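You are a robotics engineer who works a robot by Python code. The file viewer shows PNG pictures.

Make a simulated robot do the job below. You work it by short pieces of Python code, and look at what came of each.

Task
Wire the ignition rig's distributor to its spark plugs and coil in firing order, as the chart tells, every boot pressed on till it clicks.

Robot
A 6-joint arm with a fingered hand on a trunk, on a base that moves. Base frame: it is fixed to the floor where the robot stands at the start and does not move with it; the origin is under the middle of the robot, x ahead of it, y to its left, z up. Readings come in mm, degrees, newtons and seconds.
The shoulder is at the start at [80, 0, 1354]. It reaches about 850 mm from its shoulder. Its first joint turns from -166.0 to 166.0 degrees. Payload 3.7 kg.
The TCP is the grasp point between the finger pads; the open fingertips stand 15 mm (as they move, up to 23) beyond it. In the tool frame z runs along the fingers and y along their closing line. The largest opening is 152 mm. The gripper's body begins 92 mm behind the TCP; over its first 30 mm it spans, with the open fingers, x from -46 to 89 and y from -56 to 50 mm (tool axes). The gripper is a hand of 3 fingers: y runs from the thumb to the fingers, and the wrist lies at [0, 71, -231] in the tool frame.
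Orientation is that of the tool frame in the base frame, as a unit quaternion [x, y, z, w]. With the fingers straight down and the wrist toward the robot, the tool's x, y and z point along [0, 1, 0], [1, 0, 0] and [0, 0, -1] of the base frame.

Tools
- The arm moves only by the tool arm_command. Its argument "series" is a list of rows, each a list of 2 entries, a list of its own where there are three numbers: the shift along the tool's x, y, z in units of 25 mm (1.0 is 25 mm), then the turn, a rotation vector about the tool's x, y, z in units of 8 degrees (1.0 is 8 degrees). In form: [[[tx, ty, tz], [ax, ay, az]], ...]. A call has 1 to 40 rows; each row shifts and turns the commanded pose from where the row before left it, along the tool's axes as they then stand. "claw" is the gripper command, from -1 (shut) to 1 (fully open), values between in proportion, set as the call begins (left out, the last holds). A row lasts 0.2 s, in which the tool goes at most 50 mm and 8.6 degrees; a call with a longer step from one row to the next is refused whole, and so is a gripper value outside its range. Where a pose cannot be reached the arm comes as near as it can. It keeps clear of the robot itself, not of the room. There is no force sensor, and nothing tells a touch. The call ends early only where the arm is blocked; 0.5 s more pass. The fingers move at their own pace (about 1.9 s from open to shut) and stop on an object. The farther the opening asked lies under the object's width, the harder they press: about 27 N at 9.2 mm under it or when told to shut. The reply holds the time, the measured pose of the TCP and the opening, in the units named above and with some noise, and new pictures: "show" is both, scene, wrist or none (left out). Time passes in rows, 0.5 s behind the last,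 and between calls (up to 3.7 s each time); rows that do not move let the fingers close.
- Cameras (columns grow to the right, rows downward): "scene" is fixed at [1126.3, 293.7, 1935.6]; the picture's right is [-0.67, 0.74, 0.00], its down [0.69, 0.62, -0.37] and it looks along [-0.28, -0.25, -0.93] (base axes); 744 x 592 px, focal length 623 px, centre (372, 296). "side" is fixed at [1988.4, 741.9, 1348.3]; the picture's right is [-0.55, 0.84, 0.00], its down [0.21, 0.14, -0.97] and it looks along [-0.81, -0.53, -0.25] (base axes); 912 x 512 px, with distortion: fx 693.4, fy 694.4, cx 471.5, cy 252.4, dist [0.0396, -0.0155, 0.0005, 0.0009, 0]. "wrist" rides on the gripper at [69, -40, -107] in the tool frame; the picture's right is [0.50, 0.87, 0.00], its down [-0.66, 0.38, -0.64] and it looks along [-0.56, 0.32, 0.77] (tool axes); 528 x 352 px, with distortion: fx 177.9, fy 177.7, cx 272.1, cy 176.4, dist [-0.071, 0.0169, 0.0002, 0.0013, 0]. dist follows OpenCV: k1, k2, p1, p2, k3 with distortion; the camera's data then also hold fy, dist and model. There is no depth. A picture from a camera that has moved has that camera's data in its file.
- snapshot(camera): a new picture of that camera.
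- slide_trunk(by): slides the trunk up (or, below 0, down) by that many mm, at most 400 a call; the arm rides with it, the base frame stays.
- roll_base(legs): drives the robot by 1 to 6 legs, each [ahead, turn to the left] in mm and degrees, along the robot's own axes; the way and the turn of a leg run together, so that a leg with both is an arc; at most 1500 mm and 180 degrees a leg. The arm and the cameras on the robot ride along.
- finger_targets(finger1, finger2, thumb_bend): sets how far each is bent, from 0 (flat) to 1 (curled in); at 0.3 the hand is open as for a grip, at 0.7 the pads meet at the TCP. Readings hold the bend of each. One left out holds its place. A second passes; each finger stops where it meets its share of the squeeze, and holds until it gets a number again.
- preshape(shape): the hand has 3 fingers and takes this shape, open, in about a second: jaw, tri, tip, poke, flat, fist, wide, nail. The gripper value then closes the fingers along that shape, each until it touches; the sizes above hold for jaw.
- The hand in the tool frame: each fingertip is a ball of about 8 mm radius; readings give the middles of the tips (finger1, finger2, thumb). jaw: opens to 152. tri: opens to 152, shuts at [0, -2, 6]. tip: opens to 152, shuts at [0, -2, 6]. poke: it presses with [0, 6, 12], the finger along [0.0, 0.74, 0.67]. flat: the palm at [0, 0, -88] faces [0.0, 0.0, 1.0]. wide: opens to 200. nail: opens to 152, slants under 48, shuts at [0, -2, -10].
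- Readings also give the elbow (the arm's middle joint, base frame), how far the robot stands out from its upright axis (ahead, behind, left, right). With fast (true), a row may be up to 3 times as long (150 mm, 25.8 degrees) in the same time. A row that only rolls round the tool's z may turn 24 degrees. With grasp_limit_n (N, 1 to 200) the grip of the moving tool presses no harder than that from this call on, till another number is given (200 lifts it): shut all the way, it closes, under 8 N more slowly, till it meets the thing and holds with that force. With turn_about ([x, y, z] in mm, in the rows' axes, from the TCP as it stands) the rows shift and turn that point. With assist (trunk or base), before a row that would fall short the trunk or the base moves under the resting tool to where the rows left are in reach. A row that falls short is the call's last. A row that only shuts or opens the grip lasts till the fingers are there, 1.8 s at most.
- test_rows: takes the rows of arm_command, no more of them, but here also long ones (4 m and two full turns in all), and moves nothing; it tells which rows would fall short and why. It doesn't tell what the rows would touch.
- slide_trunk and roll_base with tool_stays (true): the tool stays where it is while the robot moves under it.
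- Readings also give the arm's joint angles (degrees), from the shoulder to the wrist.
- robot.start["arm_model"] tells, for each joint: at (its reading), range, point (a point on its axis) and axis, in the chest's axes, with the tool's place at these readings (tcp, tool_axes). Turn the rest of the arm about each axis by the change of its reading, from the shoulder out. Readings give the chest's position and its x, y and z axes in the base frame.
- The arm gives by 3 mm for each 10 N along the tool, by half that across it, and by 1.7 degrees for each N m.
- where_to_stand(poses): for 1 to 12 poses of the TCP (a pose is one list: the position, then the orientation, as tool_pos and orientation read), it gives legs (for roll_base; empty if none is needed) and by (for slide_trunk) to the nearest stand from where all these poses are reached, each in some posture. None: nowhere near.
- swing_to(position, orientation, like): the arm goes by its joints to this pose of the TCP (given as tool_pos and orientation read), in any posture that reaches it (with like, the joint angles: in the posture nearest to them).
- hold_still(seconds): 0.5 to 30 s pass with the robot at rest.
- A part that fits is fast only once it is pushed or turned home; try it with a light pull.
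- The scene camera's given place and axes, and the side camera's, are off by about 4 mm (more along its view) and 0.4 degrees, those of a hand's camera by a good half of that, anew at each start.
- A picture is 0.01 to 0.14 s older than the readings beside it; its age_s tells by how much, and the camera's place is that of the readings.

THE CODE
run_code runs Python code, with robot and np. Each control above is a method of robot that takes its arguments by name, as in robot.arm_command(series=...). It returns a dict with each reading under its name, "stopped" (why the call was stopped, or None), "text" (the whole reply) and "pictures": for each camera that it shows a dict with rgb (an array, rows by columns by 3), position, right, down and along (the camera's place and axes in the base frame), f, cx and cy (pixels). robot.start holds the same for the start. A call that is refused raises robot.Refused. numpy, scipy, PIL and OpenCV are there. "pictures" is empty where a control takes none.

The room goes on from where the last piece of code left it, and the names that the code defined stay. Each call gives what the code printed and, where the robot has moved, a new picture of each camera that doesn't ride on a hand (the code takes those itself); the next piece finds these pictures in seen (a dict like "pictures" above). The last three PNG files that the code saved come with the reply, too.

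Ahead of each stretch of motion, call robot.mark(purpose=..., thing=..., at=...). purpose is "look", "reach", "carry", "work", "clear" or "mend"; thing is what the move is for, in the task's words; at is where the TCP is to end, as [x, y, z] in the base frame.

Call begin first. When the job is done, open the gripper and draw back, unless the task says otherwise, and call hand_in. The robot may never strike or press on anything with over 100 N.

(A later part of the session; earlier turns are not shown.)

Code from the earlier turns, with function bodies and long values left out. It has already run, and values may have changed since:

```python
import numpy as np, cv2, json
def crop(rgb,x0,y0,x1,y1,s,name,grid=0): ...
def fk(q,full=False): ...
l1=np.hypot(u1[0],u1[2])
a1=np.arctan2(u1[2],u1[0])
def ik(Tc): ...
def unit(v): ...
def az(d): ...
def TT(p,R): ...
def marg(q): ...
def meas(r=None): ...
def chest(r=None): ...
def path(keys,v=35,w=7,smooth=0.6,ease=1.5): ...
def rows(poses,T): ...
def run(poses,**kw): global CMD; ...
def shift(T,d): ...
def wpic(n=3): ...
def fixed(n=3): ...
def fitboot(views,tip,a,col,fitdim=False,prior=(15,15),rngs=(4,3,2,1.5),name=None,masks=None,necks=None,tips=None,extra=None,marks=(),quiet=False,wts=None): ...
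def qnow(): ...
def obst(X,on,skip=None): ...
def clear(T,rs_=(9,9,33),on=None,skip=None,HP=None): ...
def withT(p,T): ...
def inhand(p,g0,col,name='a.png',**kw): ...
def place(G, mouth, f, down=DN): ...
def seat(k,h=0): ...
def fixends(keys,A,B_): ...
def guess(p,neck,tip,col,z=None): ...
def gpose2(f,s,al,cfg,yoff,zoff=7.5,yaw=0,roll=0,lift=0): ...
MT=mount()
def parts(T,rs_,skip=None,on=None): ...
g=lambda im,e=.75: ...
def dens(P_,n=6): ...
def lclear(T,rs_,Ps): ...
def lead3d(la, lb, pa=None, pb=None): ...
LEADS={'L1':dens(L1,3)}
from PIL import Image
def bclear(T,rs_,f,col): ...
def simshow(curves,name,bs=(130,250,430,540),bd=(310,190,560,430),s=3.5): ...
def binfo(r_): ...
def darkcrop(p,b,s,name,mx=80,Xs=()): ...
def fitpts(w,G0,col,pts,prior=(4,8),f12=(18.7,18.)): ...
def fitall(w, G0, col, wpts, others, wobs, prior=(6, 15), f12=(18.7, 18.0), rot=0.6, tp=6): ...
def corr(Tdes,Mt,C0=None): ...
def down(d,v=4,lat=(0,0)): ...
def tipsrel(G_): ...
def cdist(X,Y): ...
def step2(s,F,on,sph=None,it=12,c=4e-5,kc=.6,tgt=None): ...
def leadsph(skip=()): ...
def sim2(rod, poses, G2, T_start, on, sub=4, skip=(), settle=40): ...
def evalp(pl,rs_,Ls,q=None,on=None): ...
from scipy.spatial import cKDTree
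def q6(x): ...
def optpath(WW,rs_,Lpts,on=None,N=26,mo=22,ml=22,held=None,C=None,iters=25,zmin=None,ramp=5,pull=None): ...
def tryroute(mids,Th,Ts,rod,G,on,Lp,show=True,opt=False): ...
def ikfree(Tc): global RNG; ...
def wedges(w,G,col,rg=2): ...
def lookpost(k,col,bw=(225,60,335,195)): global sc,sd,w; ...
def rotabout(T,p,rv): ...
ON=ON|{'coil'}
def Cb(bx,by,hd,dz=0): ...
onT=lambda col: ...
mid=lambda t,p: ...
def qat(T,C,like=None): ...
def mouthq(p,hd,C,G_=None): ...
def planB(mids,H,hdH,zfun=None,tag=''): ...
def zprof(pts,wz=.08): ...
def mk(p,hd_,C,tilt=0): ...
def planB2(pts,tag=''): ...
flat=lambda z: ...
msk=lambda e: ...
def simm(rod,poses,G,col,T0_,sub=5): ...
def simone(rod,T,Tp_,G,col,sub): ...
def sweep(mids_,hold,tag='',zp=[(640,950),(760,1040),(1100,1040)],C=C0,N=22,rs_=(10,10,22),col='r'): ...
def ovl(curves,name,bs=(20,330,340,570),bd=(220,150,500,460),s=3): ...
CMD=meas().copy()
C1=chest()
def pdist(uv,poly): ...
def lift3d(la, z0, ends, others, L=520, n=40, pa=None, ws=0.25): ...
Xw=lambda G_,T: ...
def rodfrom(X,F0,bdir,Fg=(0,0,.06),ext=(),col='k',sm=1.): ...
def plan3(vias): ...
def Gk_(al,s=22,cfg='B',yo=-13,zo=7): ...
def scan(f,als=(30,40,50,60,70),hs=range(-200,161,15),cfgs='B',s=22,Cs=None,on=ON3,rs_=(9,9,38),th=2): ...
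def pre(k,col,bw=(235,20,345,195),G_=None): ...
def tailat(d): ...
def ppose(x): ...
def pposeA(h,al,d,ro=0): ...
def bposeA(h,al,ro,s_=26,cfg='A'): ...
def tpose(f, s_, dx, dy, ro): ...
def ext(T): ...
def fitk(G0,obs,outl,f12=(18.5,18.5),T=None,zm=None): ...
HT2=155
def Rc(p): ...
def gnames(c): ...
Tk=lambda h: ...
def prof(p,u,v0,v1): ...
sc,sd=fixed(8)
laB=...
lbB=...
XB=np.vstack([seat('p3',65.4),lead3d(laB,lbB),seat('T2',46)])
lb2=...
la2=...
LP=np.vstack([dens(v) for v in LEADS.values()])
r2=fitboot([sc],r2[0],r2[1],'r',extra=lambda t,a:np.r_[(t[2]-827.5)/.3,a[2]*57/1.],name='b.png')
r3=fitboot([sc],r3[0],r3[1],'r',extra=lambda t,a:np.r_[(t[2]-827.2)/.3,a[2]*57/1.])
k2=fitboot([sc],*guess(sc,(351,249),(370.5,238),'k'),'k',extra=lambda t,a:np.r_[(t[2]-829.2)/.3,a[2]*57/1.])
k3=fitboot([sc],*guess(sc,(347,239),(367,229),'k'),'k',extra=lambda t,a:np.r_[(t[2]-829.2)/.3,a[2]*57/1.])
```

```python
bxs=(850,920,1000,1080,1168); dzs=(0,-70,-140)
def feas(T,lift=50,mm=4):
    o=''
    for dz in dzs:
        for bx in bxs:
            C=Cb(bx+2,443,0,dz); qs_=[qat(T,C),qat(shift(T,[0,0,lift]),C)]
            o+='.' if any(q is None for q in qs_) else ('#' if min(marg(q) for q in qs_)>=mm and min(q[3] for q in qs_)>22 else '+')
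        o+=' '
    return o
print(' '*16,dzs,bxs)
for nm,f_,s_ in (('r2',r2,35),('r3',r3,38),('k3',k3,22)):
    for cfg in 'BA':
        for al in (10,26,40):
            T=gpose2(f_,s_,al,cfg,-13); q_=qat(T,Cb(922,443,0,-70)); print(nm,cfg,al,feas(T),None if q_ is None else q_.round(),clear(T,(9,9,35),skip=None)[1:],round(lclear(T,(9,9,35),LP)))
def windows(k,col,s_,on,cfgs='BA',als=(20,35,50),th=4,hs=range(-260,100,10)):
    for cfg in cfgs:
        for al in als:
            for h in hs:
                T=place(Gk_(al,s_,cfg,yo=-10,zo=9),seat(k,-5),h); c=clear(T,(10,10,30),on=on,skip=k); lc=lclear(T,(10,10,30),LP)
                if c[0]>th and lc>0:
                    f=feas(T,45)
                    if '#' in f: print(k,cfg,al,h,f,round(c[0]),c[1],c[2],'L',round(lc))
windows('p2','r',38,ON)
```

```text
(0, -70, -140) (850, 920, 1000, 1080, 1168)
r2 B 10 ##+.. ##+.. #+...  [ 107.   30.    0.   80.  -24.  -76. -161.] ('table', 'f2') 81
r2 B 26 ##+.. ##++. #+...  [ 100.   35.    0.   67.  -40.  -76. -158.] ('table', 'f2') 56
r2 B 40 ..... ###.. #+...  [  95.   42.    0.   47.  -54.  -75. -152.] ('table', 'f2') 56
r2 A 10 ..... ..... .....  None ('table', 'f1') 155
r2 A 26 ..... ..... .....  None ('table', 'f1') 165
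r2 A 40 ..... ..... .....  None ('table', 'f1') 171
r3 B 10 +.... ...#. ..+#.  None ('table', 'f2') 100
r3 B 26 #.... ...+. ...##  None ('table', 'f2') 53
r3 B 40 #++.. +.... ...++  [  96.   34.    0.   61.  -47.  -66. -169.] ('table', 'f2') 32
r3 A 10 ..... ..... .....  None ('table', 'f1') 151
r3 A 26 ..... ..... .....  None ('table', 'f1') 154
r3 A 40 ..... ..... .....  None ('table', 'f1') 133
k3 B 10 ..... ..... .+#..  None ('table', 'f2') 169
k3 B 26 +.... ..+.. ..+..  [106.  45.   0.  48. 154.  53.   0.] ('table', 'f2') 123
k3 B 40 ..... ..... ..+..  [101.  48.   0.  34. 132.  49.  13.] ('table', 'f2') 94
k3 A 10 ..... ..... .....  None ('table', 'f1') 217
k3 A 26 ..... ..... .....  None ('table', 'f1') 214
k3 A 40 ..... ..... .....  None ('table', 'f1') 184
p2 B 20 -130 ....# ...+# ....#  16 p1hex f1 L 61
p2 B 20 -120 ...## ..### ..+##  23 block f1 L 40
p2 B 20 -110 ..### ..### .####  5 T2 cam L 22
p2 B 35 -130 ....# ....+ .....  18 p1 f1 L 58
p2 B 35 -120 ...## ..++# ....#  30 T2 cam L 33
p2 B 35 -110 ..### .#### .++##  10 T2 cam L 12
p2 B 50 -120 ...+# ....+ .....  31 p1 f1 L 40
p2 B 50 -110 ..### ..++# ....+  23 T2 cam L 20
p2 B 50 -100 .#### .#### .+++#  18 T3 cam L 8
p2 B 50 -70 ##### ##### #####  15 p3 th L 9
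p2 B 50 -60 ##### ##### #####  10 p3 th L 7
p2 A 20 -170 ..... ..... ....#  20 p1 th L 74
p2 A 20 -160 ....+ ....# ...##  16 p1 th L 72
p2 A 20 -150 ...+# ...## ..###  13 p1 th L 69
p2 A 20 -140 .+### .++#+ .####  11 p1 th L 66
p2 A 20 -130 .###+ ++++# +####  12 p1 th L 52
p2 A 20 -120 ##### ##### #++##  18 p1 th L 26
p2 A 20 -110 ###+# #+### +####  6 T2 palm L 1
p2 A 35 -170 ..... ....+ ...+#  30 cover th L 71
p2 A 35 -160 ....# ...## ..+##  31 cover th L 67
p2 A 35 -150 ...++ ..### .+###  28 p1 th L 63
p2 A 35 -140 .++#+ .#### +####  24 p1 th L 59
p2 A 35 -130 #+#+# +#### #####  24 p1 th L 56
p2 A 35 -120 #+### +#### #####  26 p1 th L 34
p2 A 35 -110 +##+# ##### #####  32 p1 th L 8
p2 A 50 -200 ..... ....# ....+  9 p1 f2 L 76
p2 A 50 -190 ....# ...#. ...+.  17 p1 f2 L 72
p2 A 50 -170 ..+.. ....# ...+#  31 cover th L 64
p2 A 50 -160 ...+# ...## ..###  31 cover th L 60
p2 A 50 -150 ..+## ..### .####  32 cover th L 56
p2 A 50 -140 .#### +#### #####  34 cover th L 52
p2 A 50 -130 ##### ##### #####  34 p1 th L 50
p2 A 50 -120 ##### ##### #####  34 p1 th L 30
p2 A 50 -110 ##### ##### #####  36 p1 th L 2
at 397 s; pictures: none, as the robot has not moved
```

```python
windows('T4','k',24,ON|{'p2'},th=3)
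windows('T1','k',24,ON|{'p2','T4'},th=3,als=(30,50))
windows('p1','r',38,ON|{'p2','T4','T1'},als=(30,),th=6)
```

```text
T4 B 20 30 .+#.. ..... #+...  5 cap f1 L 18
T4 B 35 -50 #+##+ ##### #+..#  4 cap f1 L 15
T4 B 35 -40 +##+# ##### #+.+#  4 cap f1 L 18
T4 B 35 40 ++##. ...+. .....  7 T3 th L 6
T4 B 50 -30 ##### ##### ##++#  5 C f2 L 15
T4 A 20 -60 ####. ###+. ###+.  4 C th L 35
T4 A 20 -50 ###.. ###.. ###..  6 cap f2 L 37
T4 A 20 -40 ##... ##... ##...  5 cap f2 L 23
T4 A 35 -60 ###.. ###.. ##+..  4 C th L 33
T4 A 35 -50 ##+.. ##... #+...  7 C th L 30
T4 A 35 -40 #+... #.... +....  8 cap f2 L 2
T4 A 50 -60 ##+.. #+... +....  3 C th L 4
T1 B 30 -120 ....# ....+ ....+  3 cap f1 L 17
T1 B 30 -110 ...+# ....# ....+  4 cap f1 L 20
T1 B 30 -100 ..+## ...## ...+.  5 cap f1 L 24
T1 B 30 -90 +#### .+##+ ..#..  5 cap f1 L 28
T1 B 30 -80 ##### ###+. +#+..  6 cap f1 L 32
T1 B 30 -70 ###+# ###.. ##...  6 cap f1 L 35
T1 B 30 -60 ###++ ##+.+ #+...  7 cap f1 L 38
T1 B 30 -50 ##### ##++# #....  7 cap f1 L 38
T1 B 50 -100 ...+# ....+ .....  10 cap f1 L 15
T1 B 50 -90 ..+## ....+ .....  10 cap f1 L 18
T1 B 50 -80 .+### ...+. .....  10 cap f1 L 22
T1 B 50 -70 ##### ++#.. .....  10 cap f1 L 26
T1 B 50 -60 ##### ##+.. .....  10 cap f1 L 30
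T1 B 50 -50 ##### ##+.+ +....  5 T4 th L 34
T1 A 30 -140 ..+#+ +#### ###+.  4 T2 th L 16
T1 A 30 -130 .+### ####+ ###..  7 cap f2 L 22
T1 A 30 -120 ##### ###+. ##+..  7 cap f2 L 27
T1 A 30 -110 +#++# ###.+ ##...  6 cap f2 L 31
T1 A 30 -100 +#### ##+.+ #+...  6 cap f2 L 34
T1 A 30 -90 ##### ##++# #....  5 cap f2 L 34
T1 A 30 -80 +#### ##+## #...+  5 cap f2 L 30
T1 A 30 -70 +###+ ####. #..+.  4 cap f2 L 27
T1 A 50 -130 ##### ###+. ##+..  7 T2 th L 16
T1 A 50 -120 ##### ###.. ##...  10 cap f2 L 22
T1 A 50 -110 ##### ##+.+ #+...  10 cap f2 L 27
T1 A 50 -100 ##### ##+.+ #+...  10 cap f2 L 29
T1 A 50 -90 ##### ##++. #+...  10 cap f2 L 26
T1 A 50 -80 ####. ###+. #....  10 cap f2 L 22
T1 A 50 -70 ###+. ##+.. +....  8 C f1 L 18
T1 A 50 -60 ##+.. ##... +....  3 C f1 L 14
p1 B 30 -120 ....# ...+# ....+  32 block f1 L 113
p1 B 30 -110 ...## ..+## ..+##  32 block f1 L 88
p1 B 30 -100 ..### ..### .####  32 block f1 L 63
p1 B 30 -90 ..### .#### .####  32 block f1 L 42
p1 B 30 -80 .#### ##### #####  21 T2 cam L 28
p1 B 30 -70 ####+ ##### #####  15 p2 th L 29
p1 A 30 -160 ..... ....+ ...+#  31 cover th L 153
p1 A 30 -150 ....+ ...+# ...##  32 cover th L 149
p1 A 30 -140 ..+#+ ..+## ..###  32 block f2 L 142
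p1 A 30 -130 ..### .#+++ .####  32 block f2 L 131
p1 A 30 -120 .##+# #+### #####  32 block f2 L 104
p1 A 30 -110 ####+ #+### #####  32 block f2 L 74
p1 A 30 -100 ###+# ##### #####  32 block f2 L 43
p1 A 30 -90 #++## ##### #####  32 block f2 L 7
at 397 s; pictures: none, as the robot has not moved
```

```python
C2=Cb(962,443.4,0,0); C2[:3,:3]=C1[:3,:3]; rsO=(9,9,35)
for h in (-105,-110,-115,-120):
    for al in (28,35):
        T=place(Gk_(al,38,'B',yo=-10,zo=9),seat('p2',-5),h); print('p2',h,al,[None if q is None else q.round().astype(int).tolist() for q in (qat(T,C2),qat(shift(T,[0,0,55]),C2),qat(T,Cb(1002,443,0)))],clear(T,(10,10,30),skip='p2'))
for s_ in (0,32):
    T=gpose2(r2,s_,26,'B',-15); print([None if q is None else q.round().astype(int).tolist() for q in (qat(T,C2),qat(shift(T,[0,0,50]),C2),qat(T,Cb(1002,443,0)),qat(shift(T,[0,0,50]),Cb(1002,443,0)))])
def armclr(q,C,Lpts=None):
    T,ps,_=fk(q,True); T=C@T; ps=ps@C[:3,:3].T+C[:3,3]; wr=T[:3,:3]@[0,71,-231]+T[:3,3]; X=np.array([ps[2]*(1-t)+wr*t for t in np.linspace(0,1,8)])
    return round(float((cKDTree(LP if Lpts is None else Lpts).query(X)[0]-48).min())),round(float((np.min(list(obst(X,ON).values()),0)-50).min()))
for q in ([80,0,0,120,-45,-100,-160],[88,-5,0,122,-42,-100,-162],[85,5,0,115,-40,-100,-162],[85,-5,0,115,-40,-95,-162],[90,0,0,112,-38,-92,-163]):
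    q=np.array(q,float); o=[(clear(Cb(bx,443,0)@fk(q),rsO)[0],round(lclear(Cb(bx,443,0)@fk(q),rsO,LP))) for bx in np.linspace(1170,962,6)]; print(q,(C1@fk(q))[:3,3].round(),o)
```

```text
p2 -105 28 [[51, 44, 0, 41, -68, -95, -11], [51, 42, 0, 56, -70, -100, -24], [54, 37, 0, 55, -69, -94, -19]] (-2.8, 'T2', 'cam')
p2 -105 35 [[52, 45, 0, 43, -64, -97, -19], [52, 45, 0, 57, -66, -102, -31], [56, 39, 0, 57, -64, -97, -27]] (3.8, 'T2', 'cam')
p2 -110 28 [None, [51, 47, 0, 46, -69, -103, -17], [54, 42, 0, 45, -68, -98, -12]] (3.9, 'T2', 'cam')
p2 -110 35 [[52, 53, 0, 26, -62, -98, -9], [52, 49, 0, 47, -65, -105, -24], [55, 43, 0, 47, -64, -100, -20]] (10.1, 'T2', 'cam')
p2 -115 28 [None, [50, 56, 0, 29, -66, -105, -6], [53, 50, 0, 28, -66, -99, -2]] (14.0, 'T2', 'cam')
p2 -115 35 [None, [52, 56, 0, 32, -62, -106, -14], [55, 50, 0, 34, -62, -101, -11]] (19.3, 'T2', 'cam')
p2 -120 28 [None, None, None] (25.5, 'T2', 'cam')
p2 -120 35 [None, None, None] (29.6, 'T2', 'cam')
[[108, 34, 0, 53, -40, -60, -155], [108, 33, 0, 66, -37, -69, -163], [113, 38, 0, 46, 140, 55, 24], [113, 36, 0, 60, -36, -65, -165]]
[[105, 38, 0, 46, -43, -60, -149], [105, 36, 0, 60, -39, -69, -159], [109, 41, 0, 38, 137, 54, 30], [109, 39, 0, 55, -38, -65, -161]]
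[  80.    0.    0.  120.  -45. -100. -160.] [1175.  172.  904.] [(47.4, 69), (69.1, 72), (63.9, 76), (39.8, 63), (34.2, 47), (50.4, 35)]
[  88.   -5.    0.  122.  -42. -100. -162.] [1144.  220.  887.] [(54.0, 107), (54.0, 102), (54.0, 88), (54.0, 71), (54.0, 60), (54.0, 59)]
[  85.    5.    0.  115.  -40. -100. -162.] [1168.  148.  902.] [(32.6, 43), (51.6, 46), (38.7, 40), (12.0, 29), (13.0, 12), (29.8, 1)]
[  85.   -5.    0.  115.  -40.  -95. -162.] [1156.  210.  858.] [(22.7, 95), (22.7, 96), (22.7, 93), (22.7, 89), (22.7, 72), (22.7, 64)]
[  90.    0.    0.  112.  -38.  -92. -163.] [1138.  172.  864.] [(30.8, 65), (30.8, 65), (30.8, 60), (29.4, 53), (30.4, 36), (30.8, 34)]
at 397 s; pictures: none, as the robot has not moved
```

```python
C2=Cb(1002,443.4,0,0); M=meas(); Mt=TT(M[:3,3]+[2.8,1.3,2],M[:3,:3]); dv=np.array([-2.8,-.3,-2.])
Tb1=shift(Mt,-az(HT2)*10+az(HT2-90)*1.5+[0,0,10]); Tb2=shift(Mt,-az(HT2)*34+az(HT2-90)*12+[0,0,26])
print(parts(Mt,rsO,skip='T2'),parts(Tb1,rsO,skip='T2'),parts(Tb2,rsO),round(lclear(Tb2,rsO,LP)))
qr=np.array([78,2,0,122,-47,-103,-160.]); TR=C1@fk(qr); print(TR[:3,3].round())
W_=[qat(Tb2,C1),np.array([68,12,0,114,-52,-104,-160.]),qr]
kk_,Z=optpath(W_,rsO,LP,N=12,ml=22,mo=22,ramp=5,iters=20); kk_=fixends(kk_,Tb2,TR)
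pk=path([CMD,shift(Tb1,dv)]+[shift(T,dv) for T in kk_],v=26,w=7.5,smooth=.25)
evalp([shift(T,-dv) for T in pk],rsO,{'LP':LP}); print([T[:3,3].round().astype(int).tolist() for T in pk])
print([(clear(Cb(bx,443,0)@fk(qr),rsO)[0],round(lclear(Cb(bx,443,0)@fk(qr),rsO,LP)),armclr(qr,Cb(bx,443,0))) for bx in np.linspace(1170,1000,5)])
print(robot.test_rows(series=rows(pk,CMD))['text'])
```

```text
{'f1': (19.3, 'C'), 'f2': (17.0, 'cap'), 'th': (4.9, 'T3'), 'palm': (74.6, 'T3'), 'wrist': (148.4, 'C'), 'cam': (69.9, 'C')} {'f1': (27.6, 'C'), 'f2': (27.9, 'cap'), 'th': (13.7, 'T3'), 'palm': (88.6, 'T3'), 'wrist': (162.1, 'C'), 'cam': (82.4, 'C')} {'f1': (25.5, 'T2'), 'f2': (30.3, 'T2'), 'th': (19.7, 'T2'), 'palm': (99.9, 'T2'), 'wrist': (174.6, 'T2'), 'cam': (106.8, 'C')} 21
[1185.  165.  923.]
rows 11 maxstep 10.6 minmarg 10.8 end [  77.9    1.6    0.   122.3  -47.  -103.  -159.9]
clear [-2, 12, 19, 21, 22, 23, 28, 29, 34, 44, 48] (-2.6, 'T2', 'f1')
LP [6, 15, 20, 22, 24, 22, 26, 38, 49, 61, 64]
ex 89
[[1245, 31, 951], [1264, 29, 963], [1280, 41, 971], [1282, 65, 971], [1273, 87, 966], [1258, 105, 959], [1241, 121, 951], [1223, 135, 942], [1205, 148, 932], [1188, 160, 924], [1183, 164, 921]]
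[(49.3, 64, (147, 146)), (71.0, 64, (115, 146)), (71.2, 70, (87, 143)), (46.1, 56, (67, 142)), (38.2, 36, (47, 146))]
every row is in reach
fingertips at the last pose, as now bent (base frame): [[1176.0, 175.0, 918.0], [1193.0, 164.0, 908.0], [1165.0, 148.0, 912.0]]
at 397 s; pictures: scene, side
```

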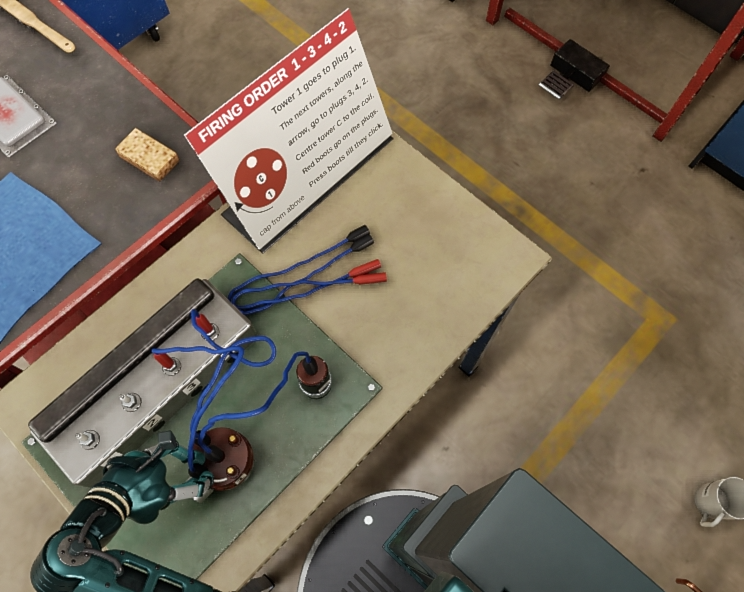

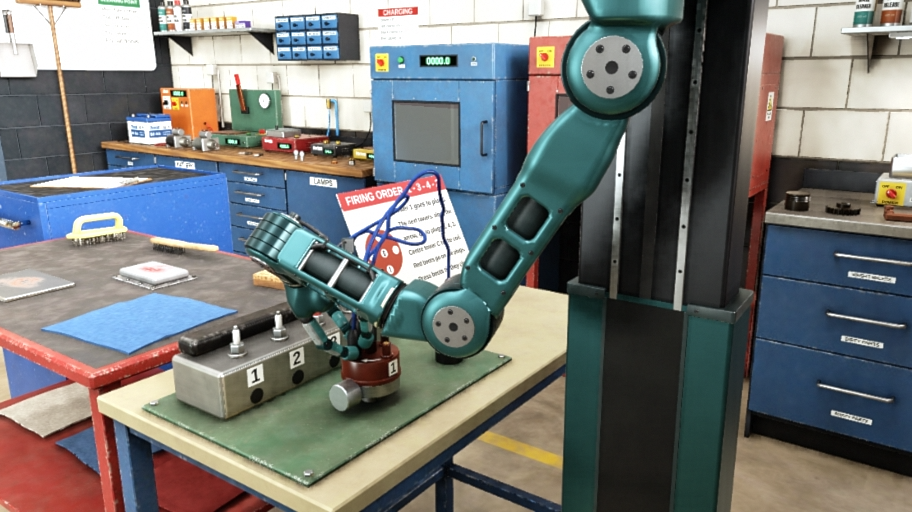

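```python
robot.mark(purpose='clear',thing='black boot on the tower after tower 1',at=TR[:3,3].tolist())
r=robot.finger_targets(finger1=.70,finger2=.70,thumb_bend=.565); LAST=r; print(r['fingertips'])
r=run(pk); print(r['fingertips'])
sc,sd=fixed(6); w=wpic(3); sd_T2=sd
crop(g(sd['rgb'],.7),335,295,400,370,14,'a.png',5)
crop(g(sc['rgb'],.7),170,415,265,500,11,'b.png',10)
Image.fromarray(g(w['rgb'],.7)).resize((1320,880),Image.LANCZOS).save('c.png')
```

```text
[[8.5, 4.3, 5.8], [-7.5, 4.7, 6.7], [-0.1, -40.8, 10.7]]
t 400.7 pos [1182.7, 164.0, 919.9] dev [ 0.2 -0.3 -1.1] ang [ 0.1 -0.3 -0.1] q [78.8, 1.9, 0.0, 121.3, -46.3, -102.1, -159.7] stopped None
[[11.4, 5.8, 7.9], [0.7, 0.4, 1.7], [-0.4, -35.3, 6.6]]
at 401 s; pictures: scene, side, a.png, b.png, c.png
```

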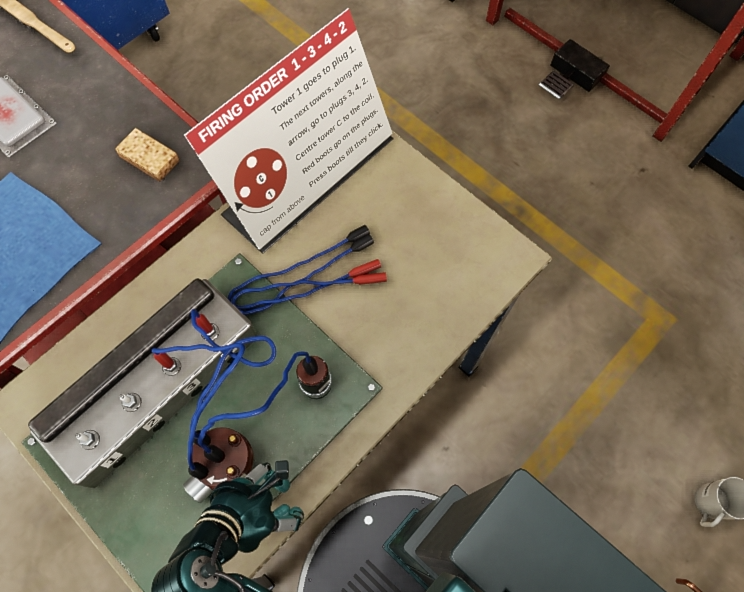

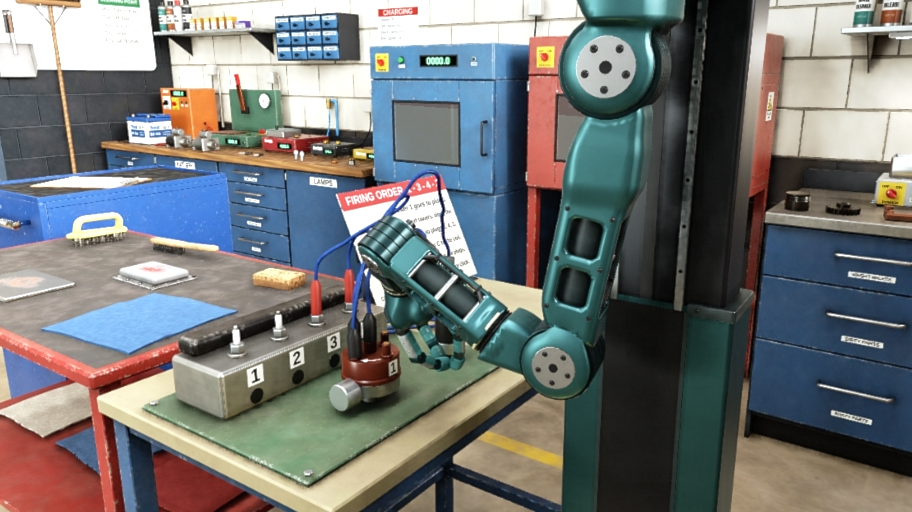

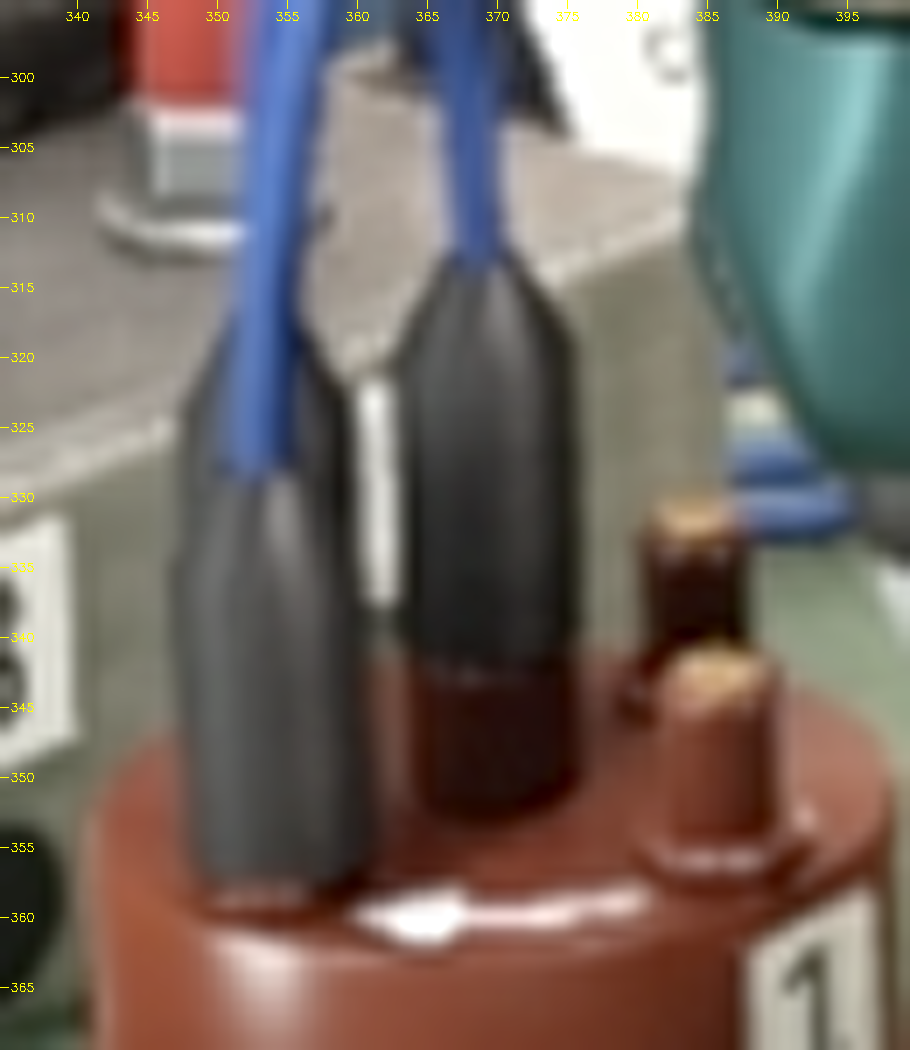

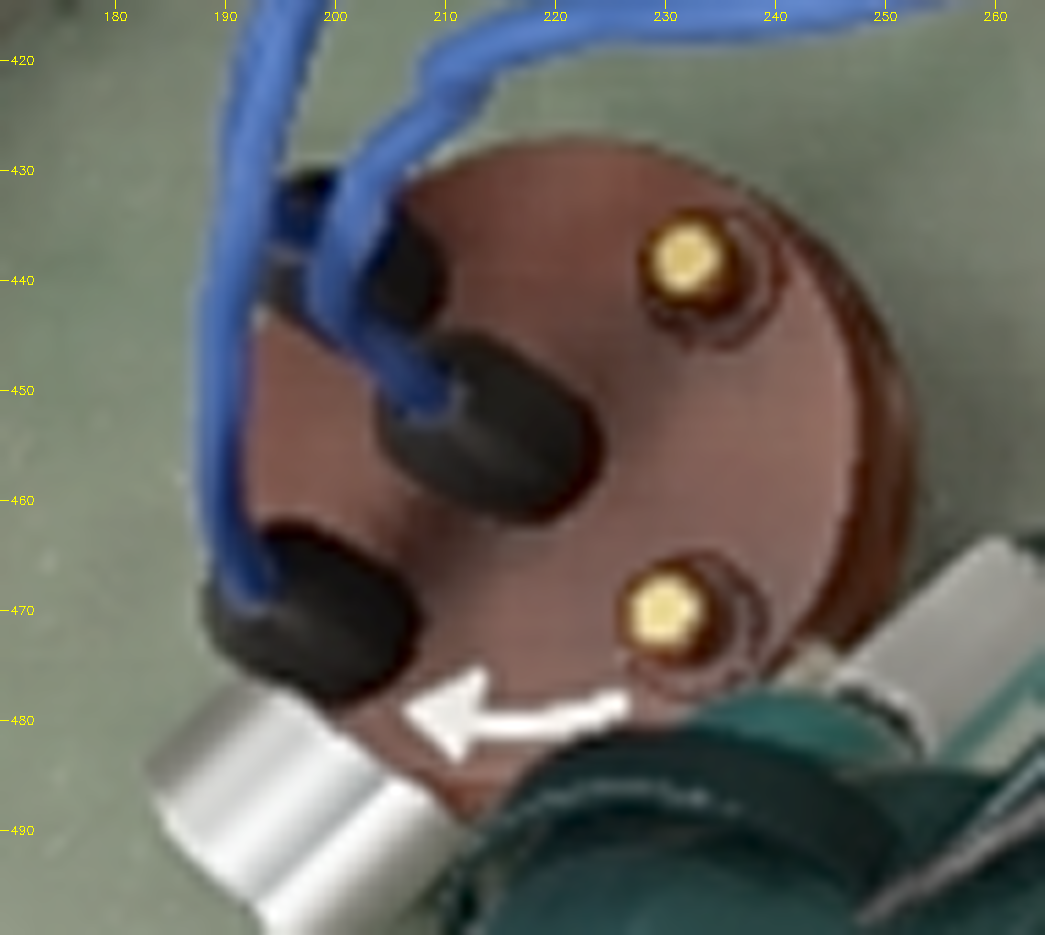

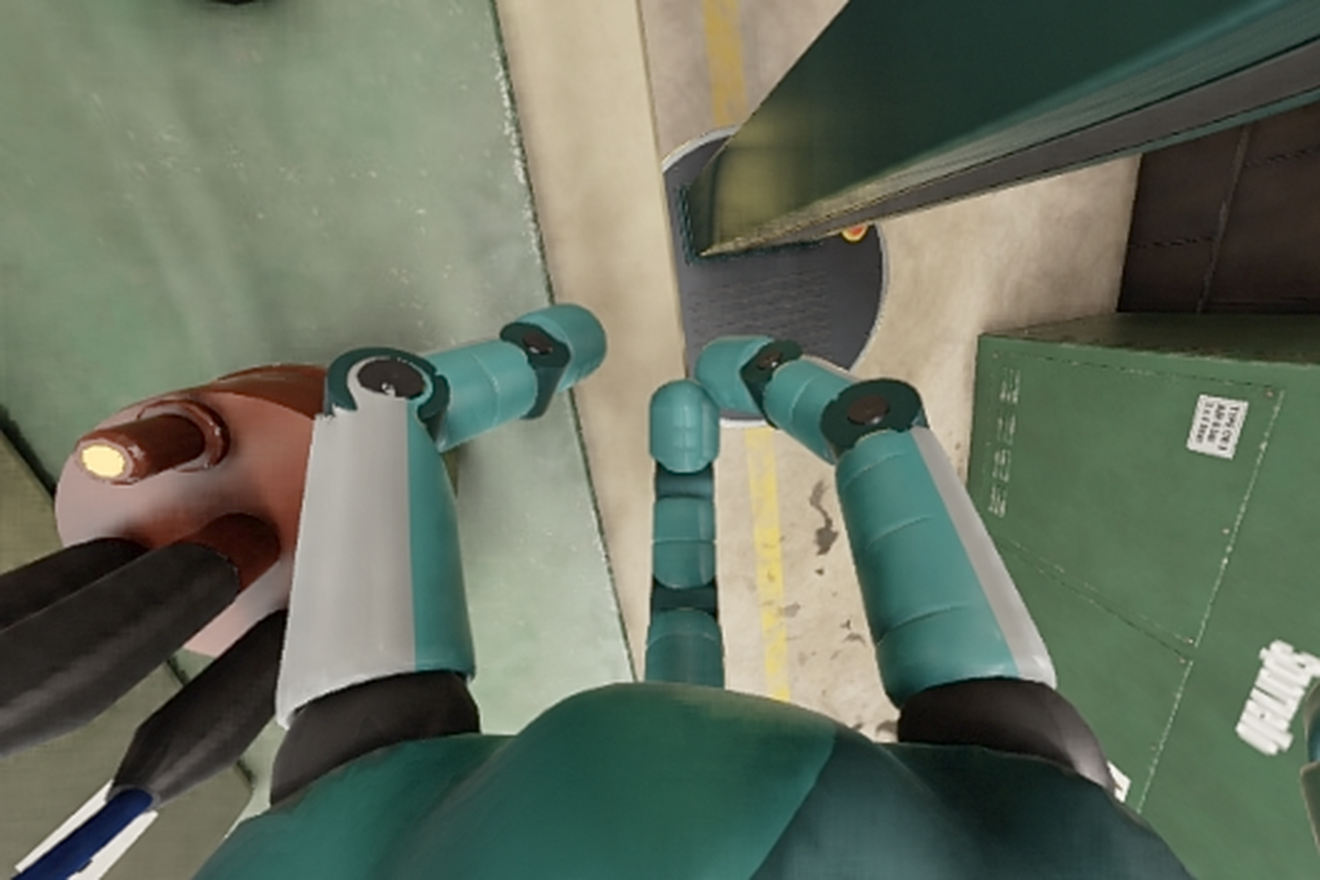

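```python
robot.mark(purpose='reach',thing='red boot of the top lead',at=gpose2(r2,32,26,'B',-13)[:3,3].tolist())
r=robot.finger_targets(finger1=.69,finger2=.69); print(r['fingertips'])
r=robot.roll_base(legs=[[-168,0]]); LAST=r; print(r['text']); CMD=meas().copy(); C2=chest()
w=wpic(3); sc,sd=fixed(3); Image.fromarray(g(w['rgb'],.7)).resize((1320,880),Image.LANCZOS).save('c.png')
```

```text
[[9.0, 5.0, 5.7], [-8.8, 5.3, 5.9], [-0.4, -35.3, 6.6]]
time_s: 403.4
tool_pos: [1014.3, 163.9, 919.2]
orientation: [0.311, 0.925, 0.058, -0.21]
gripper_width: 26.3
shape: fingers
bend: [0.69, 0.69, 0.56]
fingertips: [[9.0, 5.0, 5.7], [-8.8, 5.3, 5.9], [-0.4, -35.3, 6.6]]
joint angles: [78.8, 1.9, 0.0, 121.3, -46.4, -102.1, -159.8]
elbow: [1091.7, 399.5, 1011.8]
trunk travel left (down, up): [-714.0, 126.0]
robot x, y, heading: [1001.1, 444.0, 0.3]
stands out: [268.0, 268.0, 304.0, 357.0]
chest position: [999.5, 443.2, 1353.8]
chest axes: [[1.0, 0.0034, 0.0018], [-0.0034, 1.0, 0.0001], [-0.0018, -0.0001, 1.0]]
at 403 s; pictures: scene, side, c.png
```

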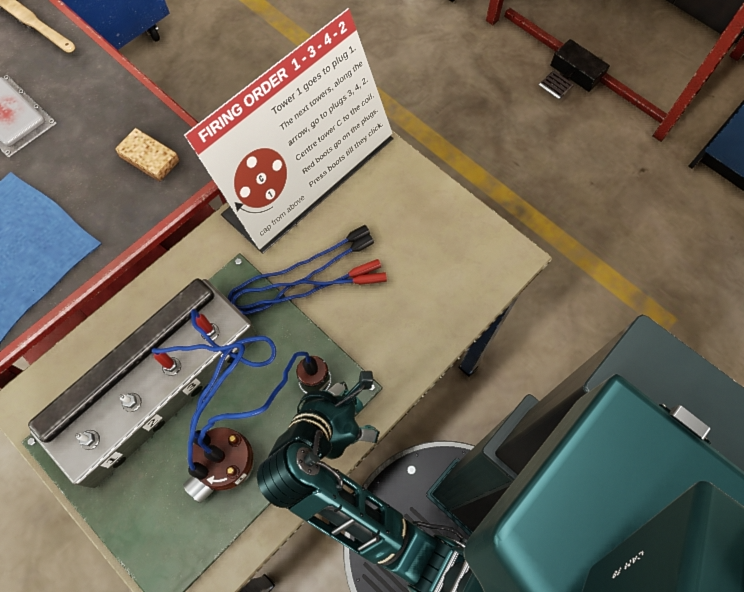

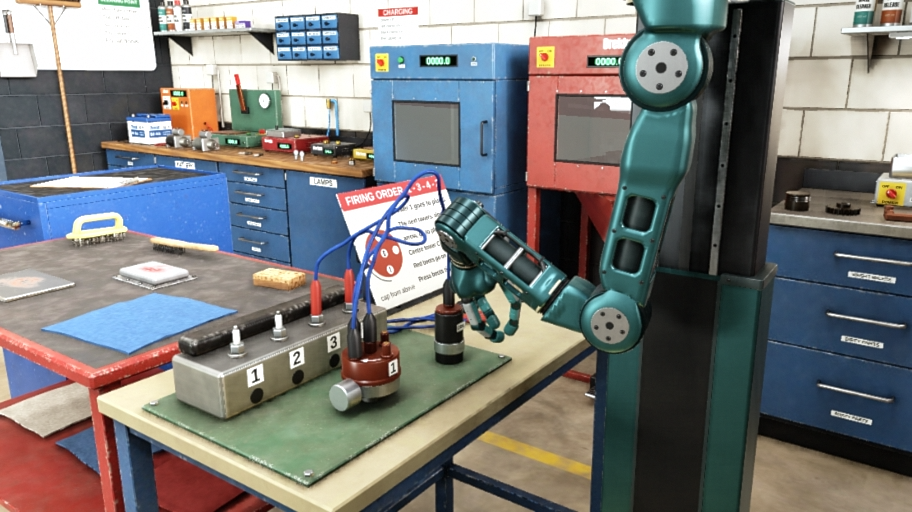

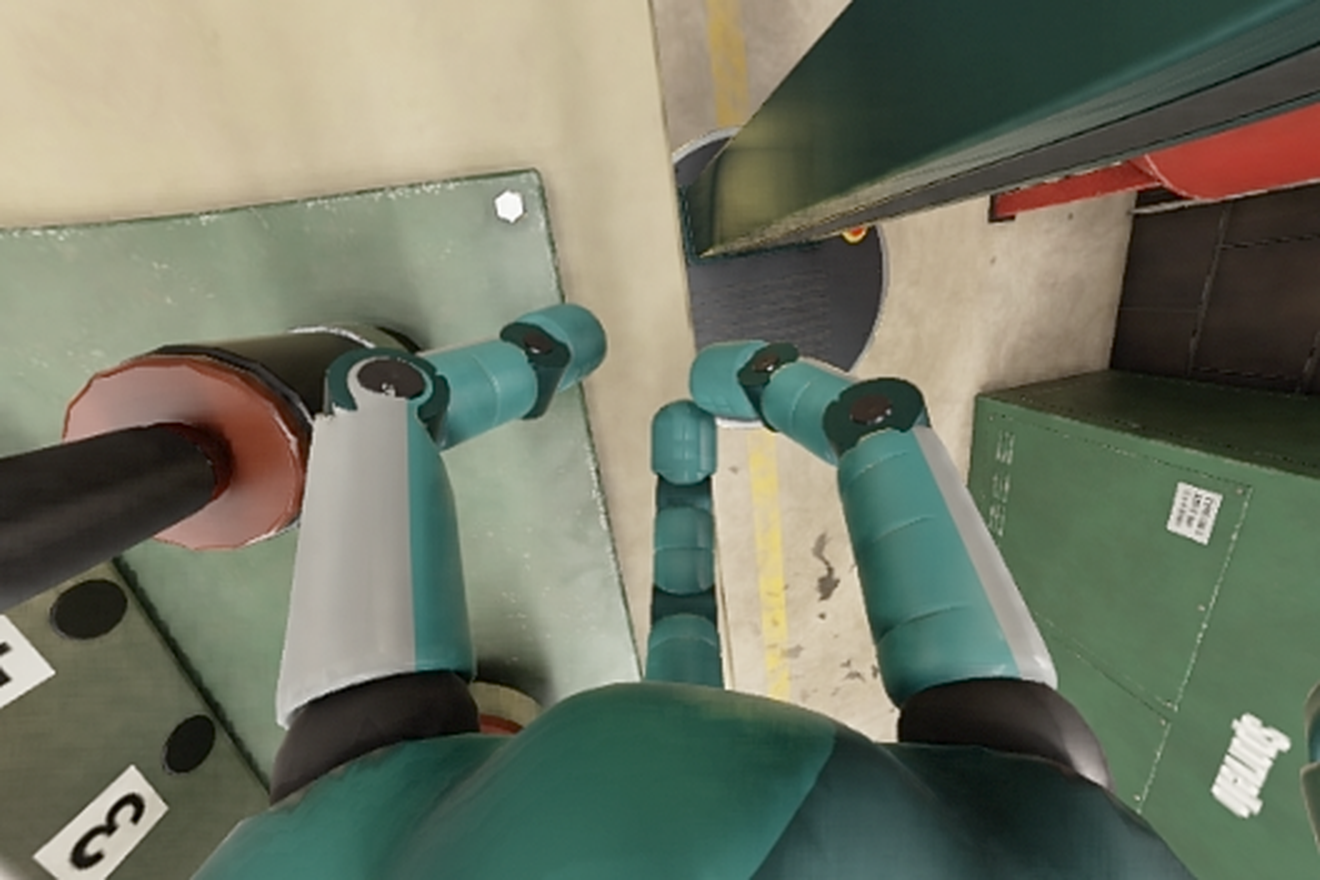

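```python
def ex(q): return 200 if abs(q[0])>75 else 80+np.cos(np.radians(q[0]))*l1*np.cos(np.radians(q[1]-90)+a1)
r2=(np.array([756.1,-7.8,827.5]),unit([-75.8,65.2,0])); TL=gpose2(r2,3,26,'B',-17,zoff=8.3); TP=shift(TL,[0,0,55]); TG=gpose2(r2,34,26,'B',-14,zoff=8.3)
def qB(T,C=None):
    s=[q for q in ik(np.linalg.inv(chest() if C is None else C)@T) if q[5]<0]; return s[0] if s else None
print([qB(T).round() for T in (TP,TL,TG)],[armclr(qB(T),C2) for T in (TP,TL,TG)])
W_=[qnow(),np.array([100,10,0,105,-42,-88,-163.]),qB(TP)]
kk_,Z=optpath(W_,rsO,LP,N=12,ml=25,mo=25,ramp=8,iters=20); kk_=fixends(kk_,CMD,TP)
pk=path(kk_,v=34,w=7.5,smooth=.25); ok,ms,qs=evalp(pk,rsO,{'LP':LP}); print([armclr(q,C2)[0] for q in qs]); print([T[:3,3].round().astype(int).tolist() for T in pk])
print(robot.test_rows(series=rows(pk+[TL,TG],CMD))['text'])
```

```text
[array([ 112.,   36.,    0.,   62.,  -35.,  -66., -166.]), array([ 112.,   37.,    0.,   47.,  -40.,  -55., -157.]), array([ 109.,   42.,    0.,   39.,  -43.,  -54., -150.])] [(49, 67), (36, 42), (18, 31)]
rows 11 maxstep 12.9 minmarg 6.2 end [ 112.3   35.5    0.    62.3  -35.   -66.1 -165.8]
clear [34, 42, 45, 36, 37, 48, 59, 60, 58, 55, 55] (34.9, 'coilbody', 'th')
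LP [34, 27, 25, 24, 24, 25, 23, 27, 41, 64, 74]
ex 200
[45, 38, 36, 35, 35, 36, 34, 38, 40, 44, 49]
[[1004, 160, 919], [977, 150, 917], [948, 138, 916], [920, 124, 914], [894, 108, 911], [868, 90, 907], [844, 71, 903], [822, 50, 898], [799, 28, 894], [779, 8, 891], [772, 1, 890]]
every row is in reach
fingertips at the last pose, as now bent (base frame): [[789.0, -11.0, 834.0], [802.0, -21.0, 827.0], [769.0, -46.0, 830.0]]
at 403 s; pictures: scene, side
```

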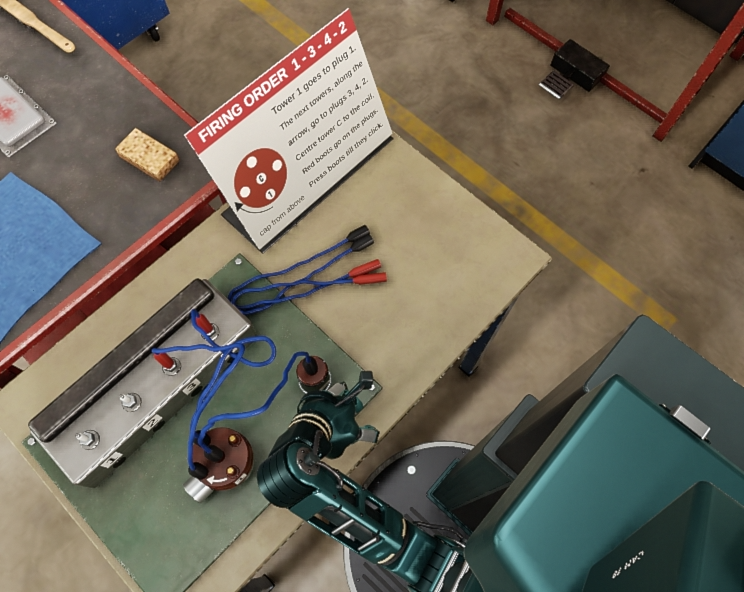

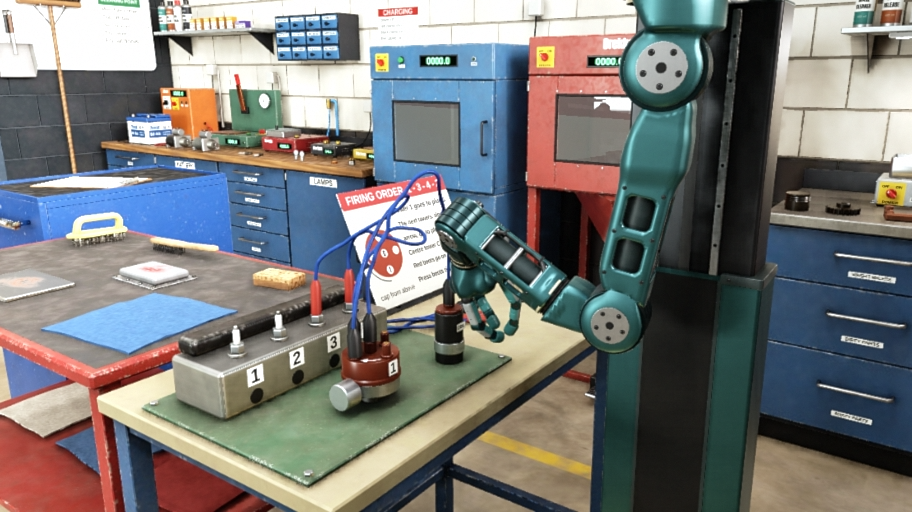

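```python
r=run(pk); print(r['fingertips'])
w=wpic(4); sc,sd=fixed(3); M=meas(); vw=withT(w,M@MT)
Image.fromarray(g(w['rgb'],.8)).resize((1320,880),Image.LANCZOS).save('c.png')
fl=lambda t,a:a[2]*57/1.5
f2w=fitboot([vw],r2[0],r2[1],'r',name='a.png',extra=fl); f3w=fitboot([vw],r3[0],r3[1],'r',name='b.png',extra=fl)
fitboot([vw],k2[0],k2[1],'k',extra=fl); fitboot([vw],k3[0],k3[1],'k',extra=fl)
```

```text
t 406.1 pos [771.7, -0.2, 891.6] dev [-0.5 -1.   1.6] ang [-0.3 -0.3 -0.1] q [112.6, 36.0, 0.0, 61.8, -34.6, -66.1, -165.9] stopped None
[[9.0, 5.0, 5.7], [-8.8, 5.3, 5.9], [-0.4, -35.3, 6.6]]
tip [752.7  -9.5 829.6] az 140.1 el 1.2 a [-76.7  64.1   2.1] [(112, 0.21)]
tip [739.8 -38.7 828.9] az 155.6 el -0.2 a [-91.1  41.3  -0.3] [(51, 0.22)]
tip [713.5 -80.4 852. ] az 164.3 el 1.4 a [-96.2  27.    2.5] [(81, 0.21)]
tip [ 701.9 -105.9  830.5] az 162.9 el -1.0 a [-95.6  29.4  -1.7] [(91, 0.11)]
at 406 s; pictures: scene, side, c.png, a.png, b.png
```

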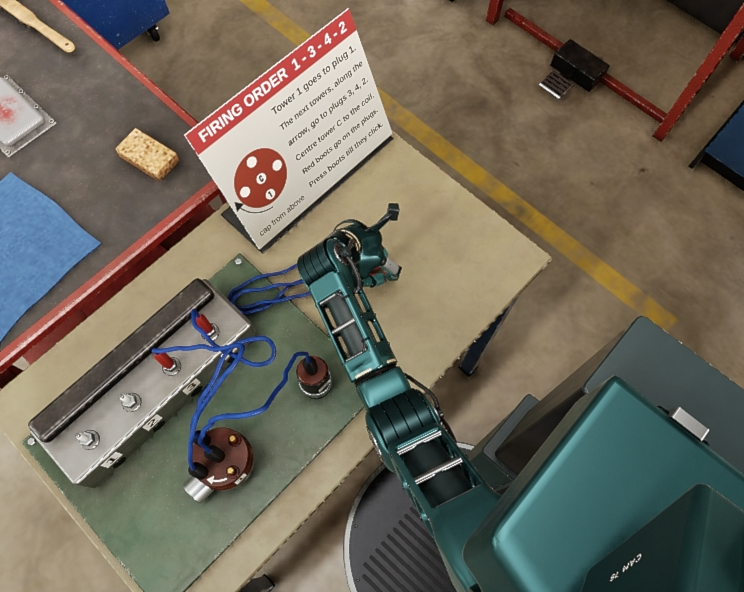

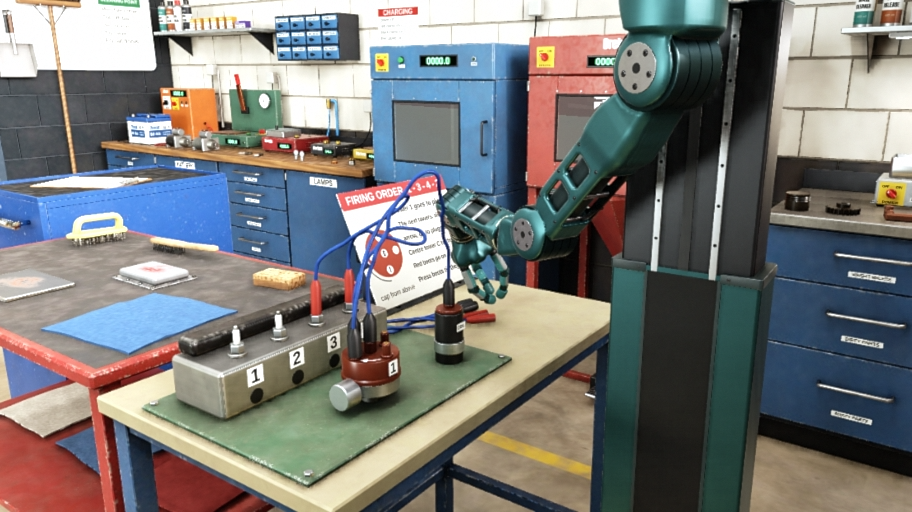

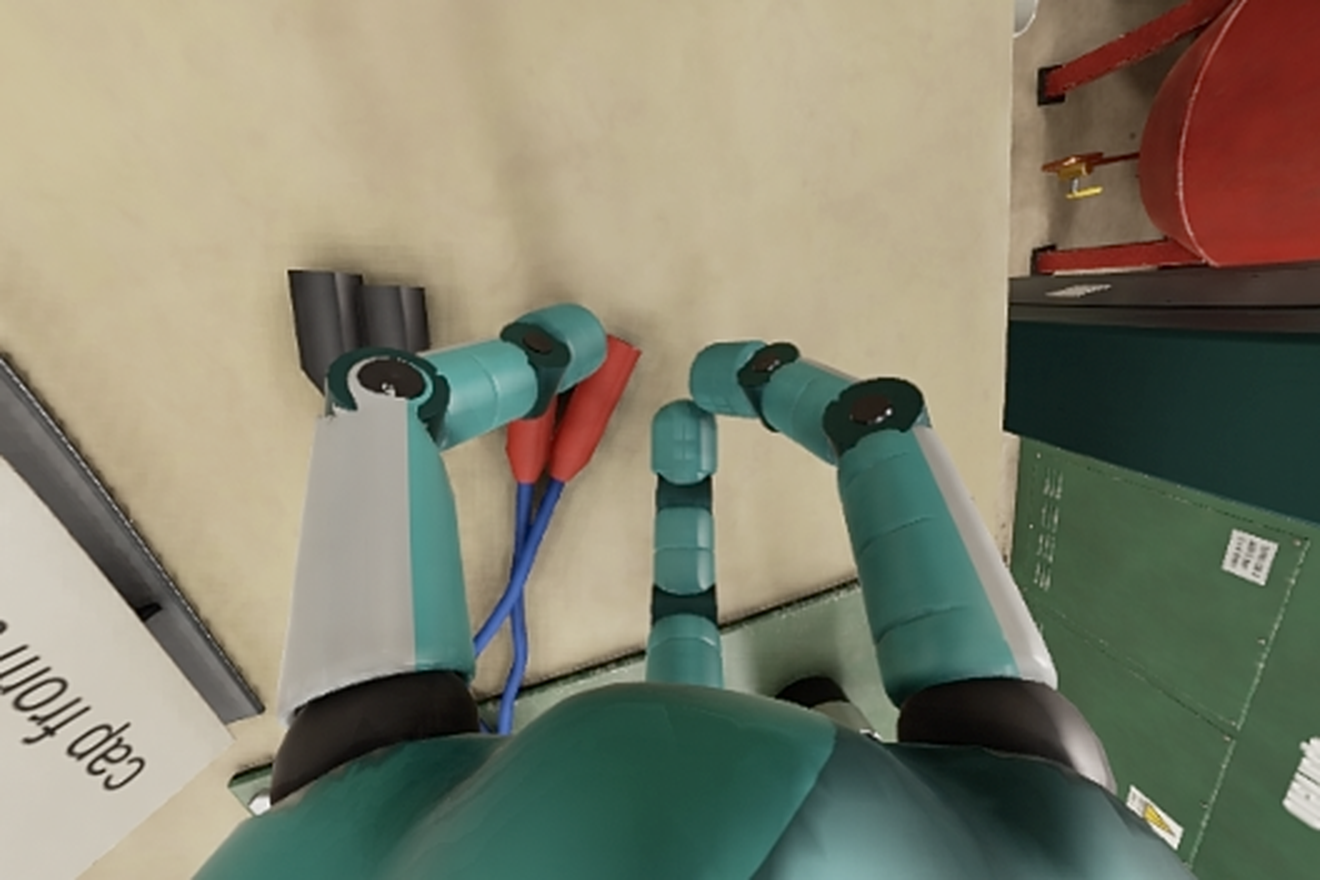

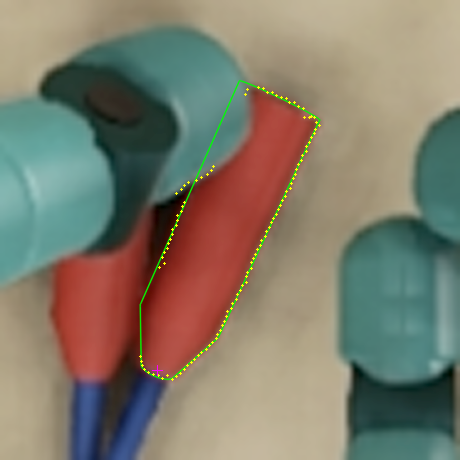

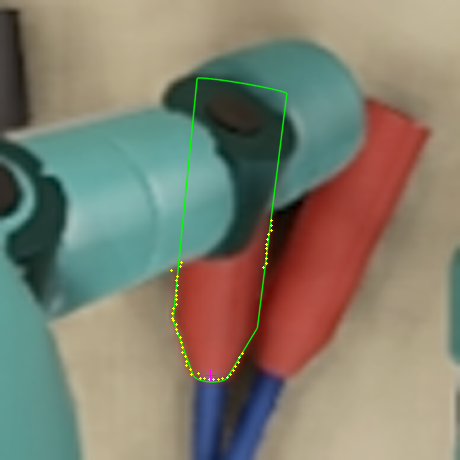

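```python
rF=(np.array([752.7,-9.5,828.8]),unit([-76.5,64.4,0])); rS=(np.array([739.8,-38.7,828.6]),unit([-91.1,41.3,0])); rsO=(10,10,35.3)
Ta=gpose2(rF,-3,26,'B',-17,zoff=8.3,lift=16); Tb=gpose2(rF,-1,26,'B',-17.2,zoff=8.3,lift=2.5); Tc=gpose2(rF,33,26,'B',-15.5,zoff=8.3,lift=2.2); TG=gpose2(rF,36,26,'B',-14,zoff=8.3)
for T in (Ta,Tb,Tc,TG): print(T[:3,3],bclear(T,rsO,rS,'r'),bclear(T,rsO,rF,'r'),qB(T).round(),armclr(qB(T),C2))
p_a=path([CMD]+[corr(T,M) for T in (Ta,Tb,Tc,TG)],v=10,w=5,smooth=.25,ease=1.2); print(len(p_a))
r=run(p_a); print(r['fingertips'])
w=wpic(4); M=meas(); Gq=inhand(w,(np.linalg.inv(M)[:3]@np.r_[rF[0],1],M[:3,:3].T@rF[1]),'r',name='a.png'); tipsrel(Gq); print(M[:3,:3]@Gq[0]+M[:3,3],M[:3,:3]@Gq[1]*100)
crop(g(w['rgb'],.8),150,60,380,260,6,'b.png',20)
```

```text
[764.1   3.1 852.3] [42.9, 36.4, 8.1] [16.0, 9.1, 8.7] [ 114.   36.    0.   53.  -37.  -58. -162.] (47, 56)
[765.8   2.  838.8] [38.9, 34.0, -1.6] [8.5, 5.1, 1.5] [ 113.   37.    0.   49.  -38.  -56. -159.] (44, 49)
[790.7 -21.2 838.5] [28.2, 23.2, -11.4] [4.9, 3.4, 3.1] [ 110.   41.    0.   42.  -41.  -55. -153.] (22, 35)
[792.  -24.3 836.3] [25.6, 21.0, -14.5] [2.7, 1.9, 4.3] [ 109.   42.    0.   39.  -42.  -54. -151.] (21, 34)
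11
t 408.8 pos [793.6, -23.2, 837.8] dev [1.  0.2 3.2] ang [0.2 0.3 0.1] q [109.1, 42.5, 0.0, 37.0, -43.0, -53.7, -150.6] stopped None
[[9.0, 5.0, 5.7], [-7.5, 4.1, 6.3], [-0.4, -35.3, 6.6]]
mouth in tool [ 32.9 -15.7  25.5] axis [90.   1.4 43.5] tilt 25.8 tips s [29.8 44.4 38.5] dist [22.4 20.5 19.2] h [-7.6  0.1 -2.4]
G [ 32.9 -15.7  25.5] [90.   1.4 43.5] s [29.8 44.4 38.5] h [-7.6  0.1 -2.4] lat [ 21.1  20.5 -19. ]
[752.2  -9.1 829.8] [-75.8  65.2   1.6]
at 409 s; pictures: scene, side, a.png, b.png
```

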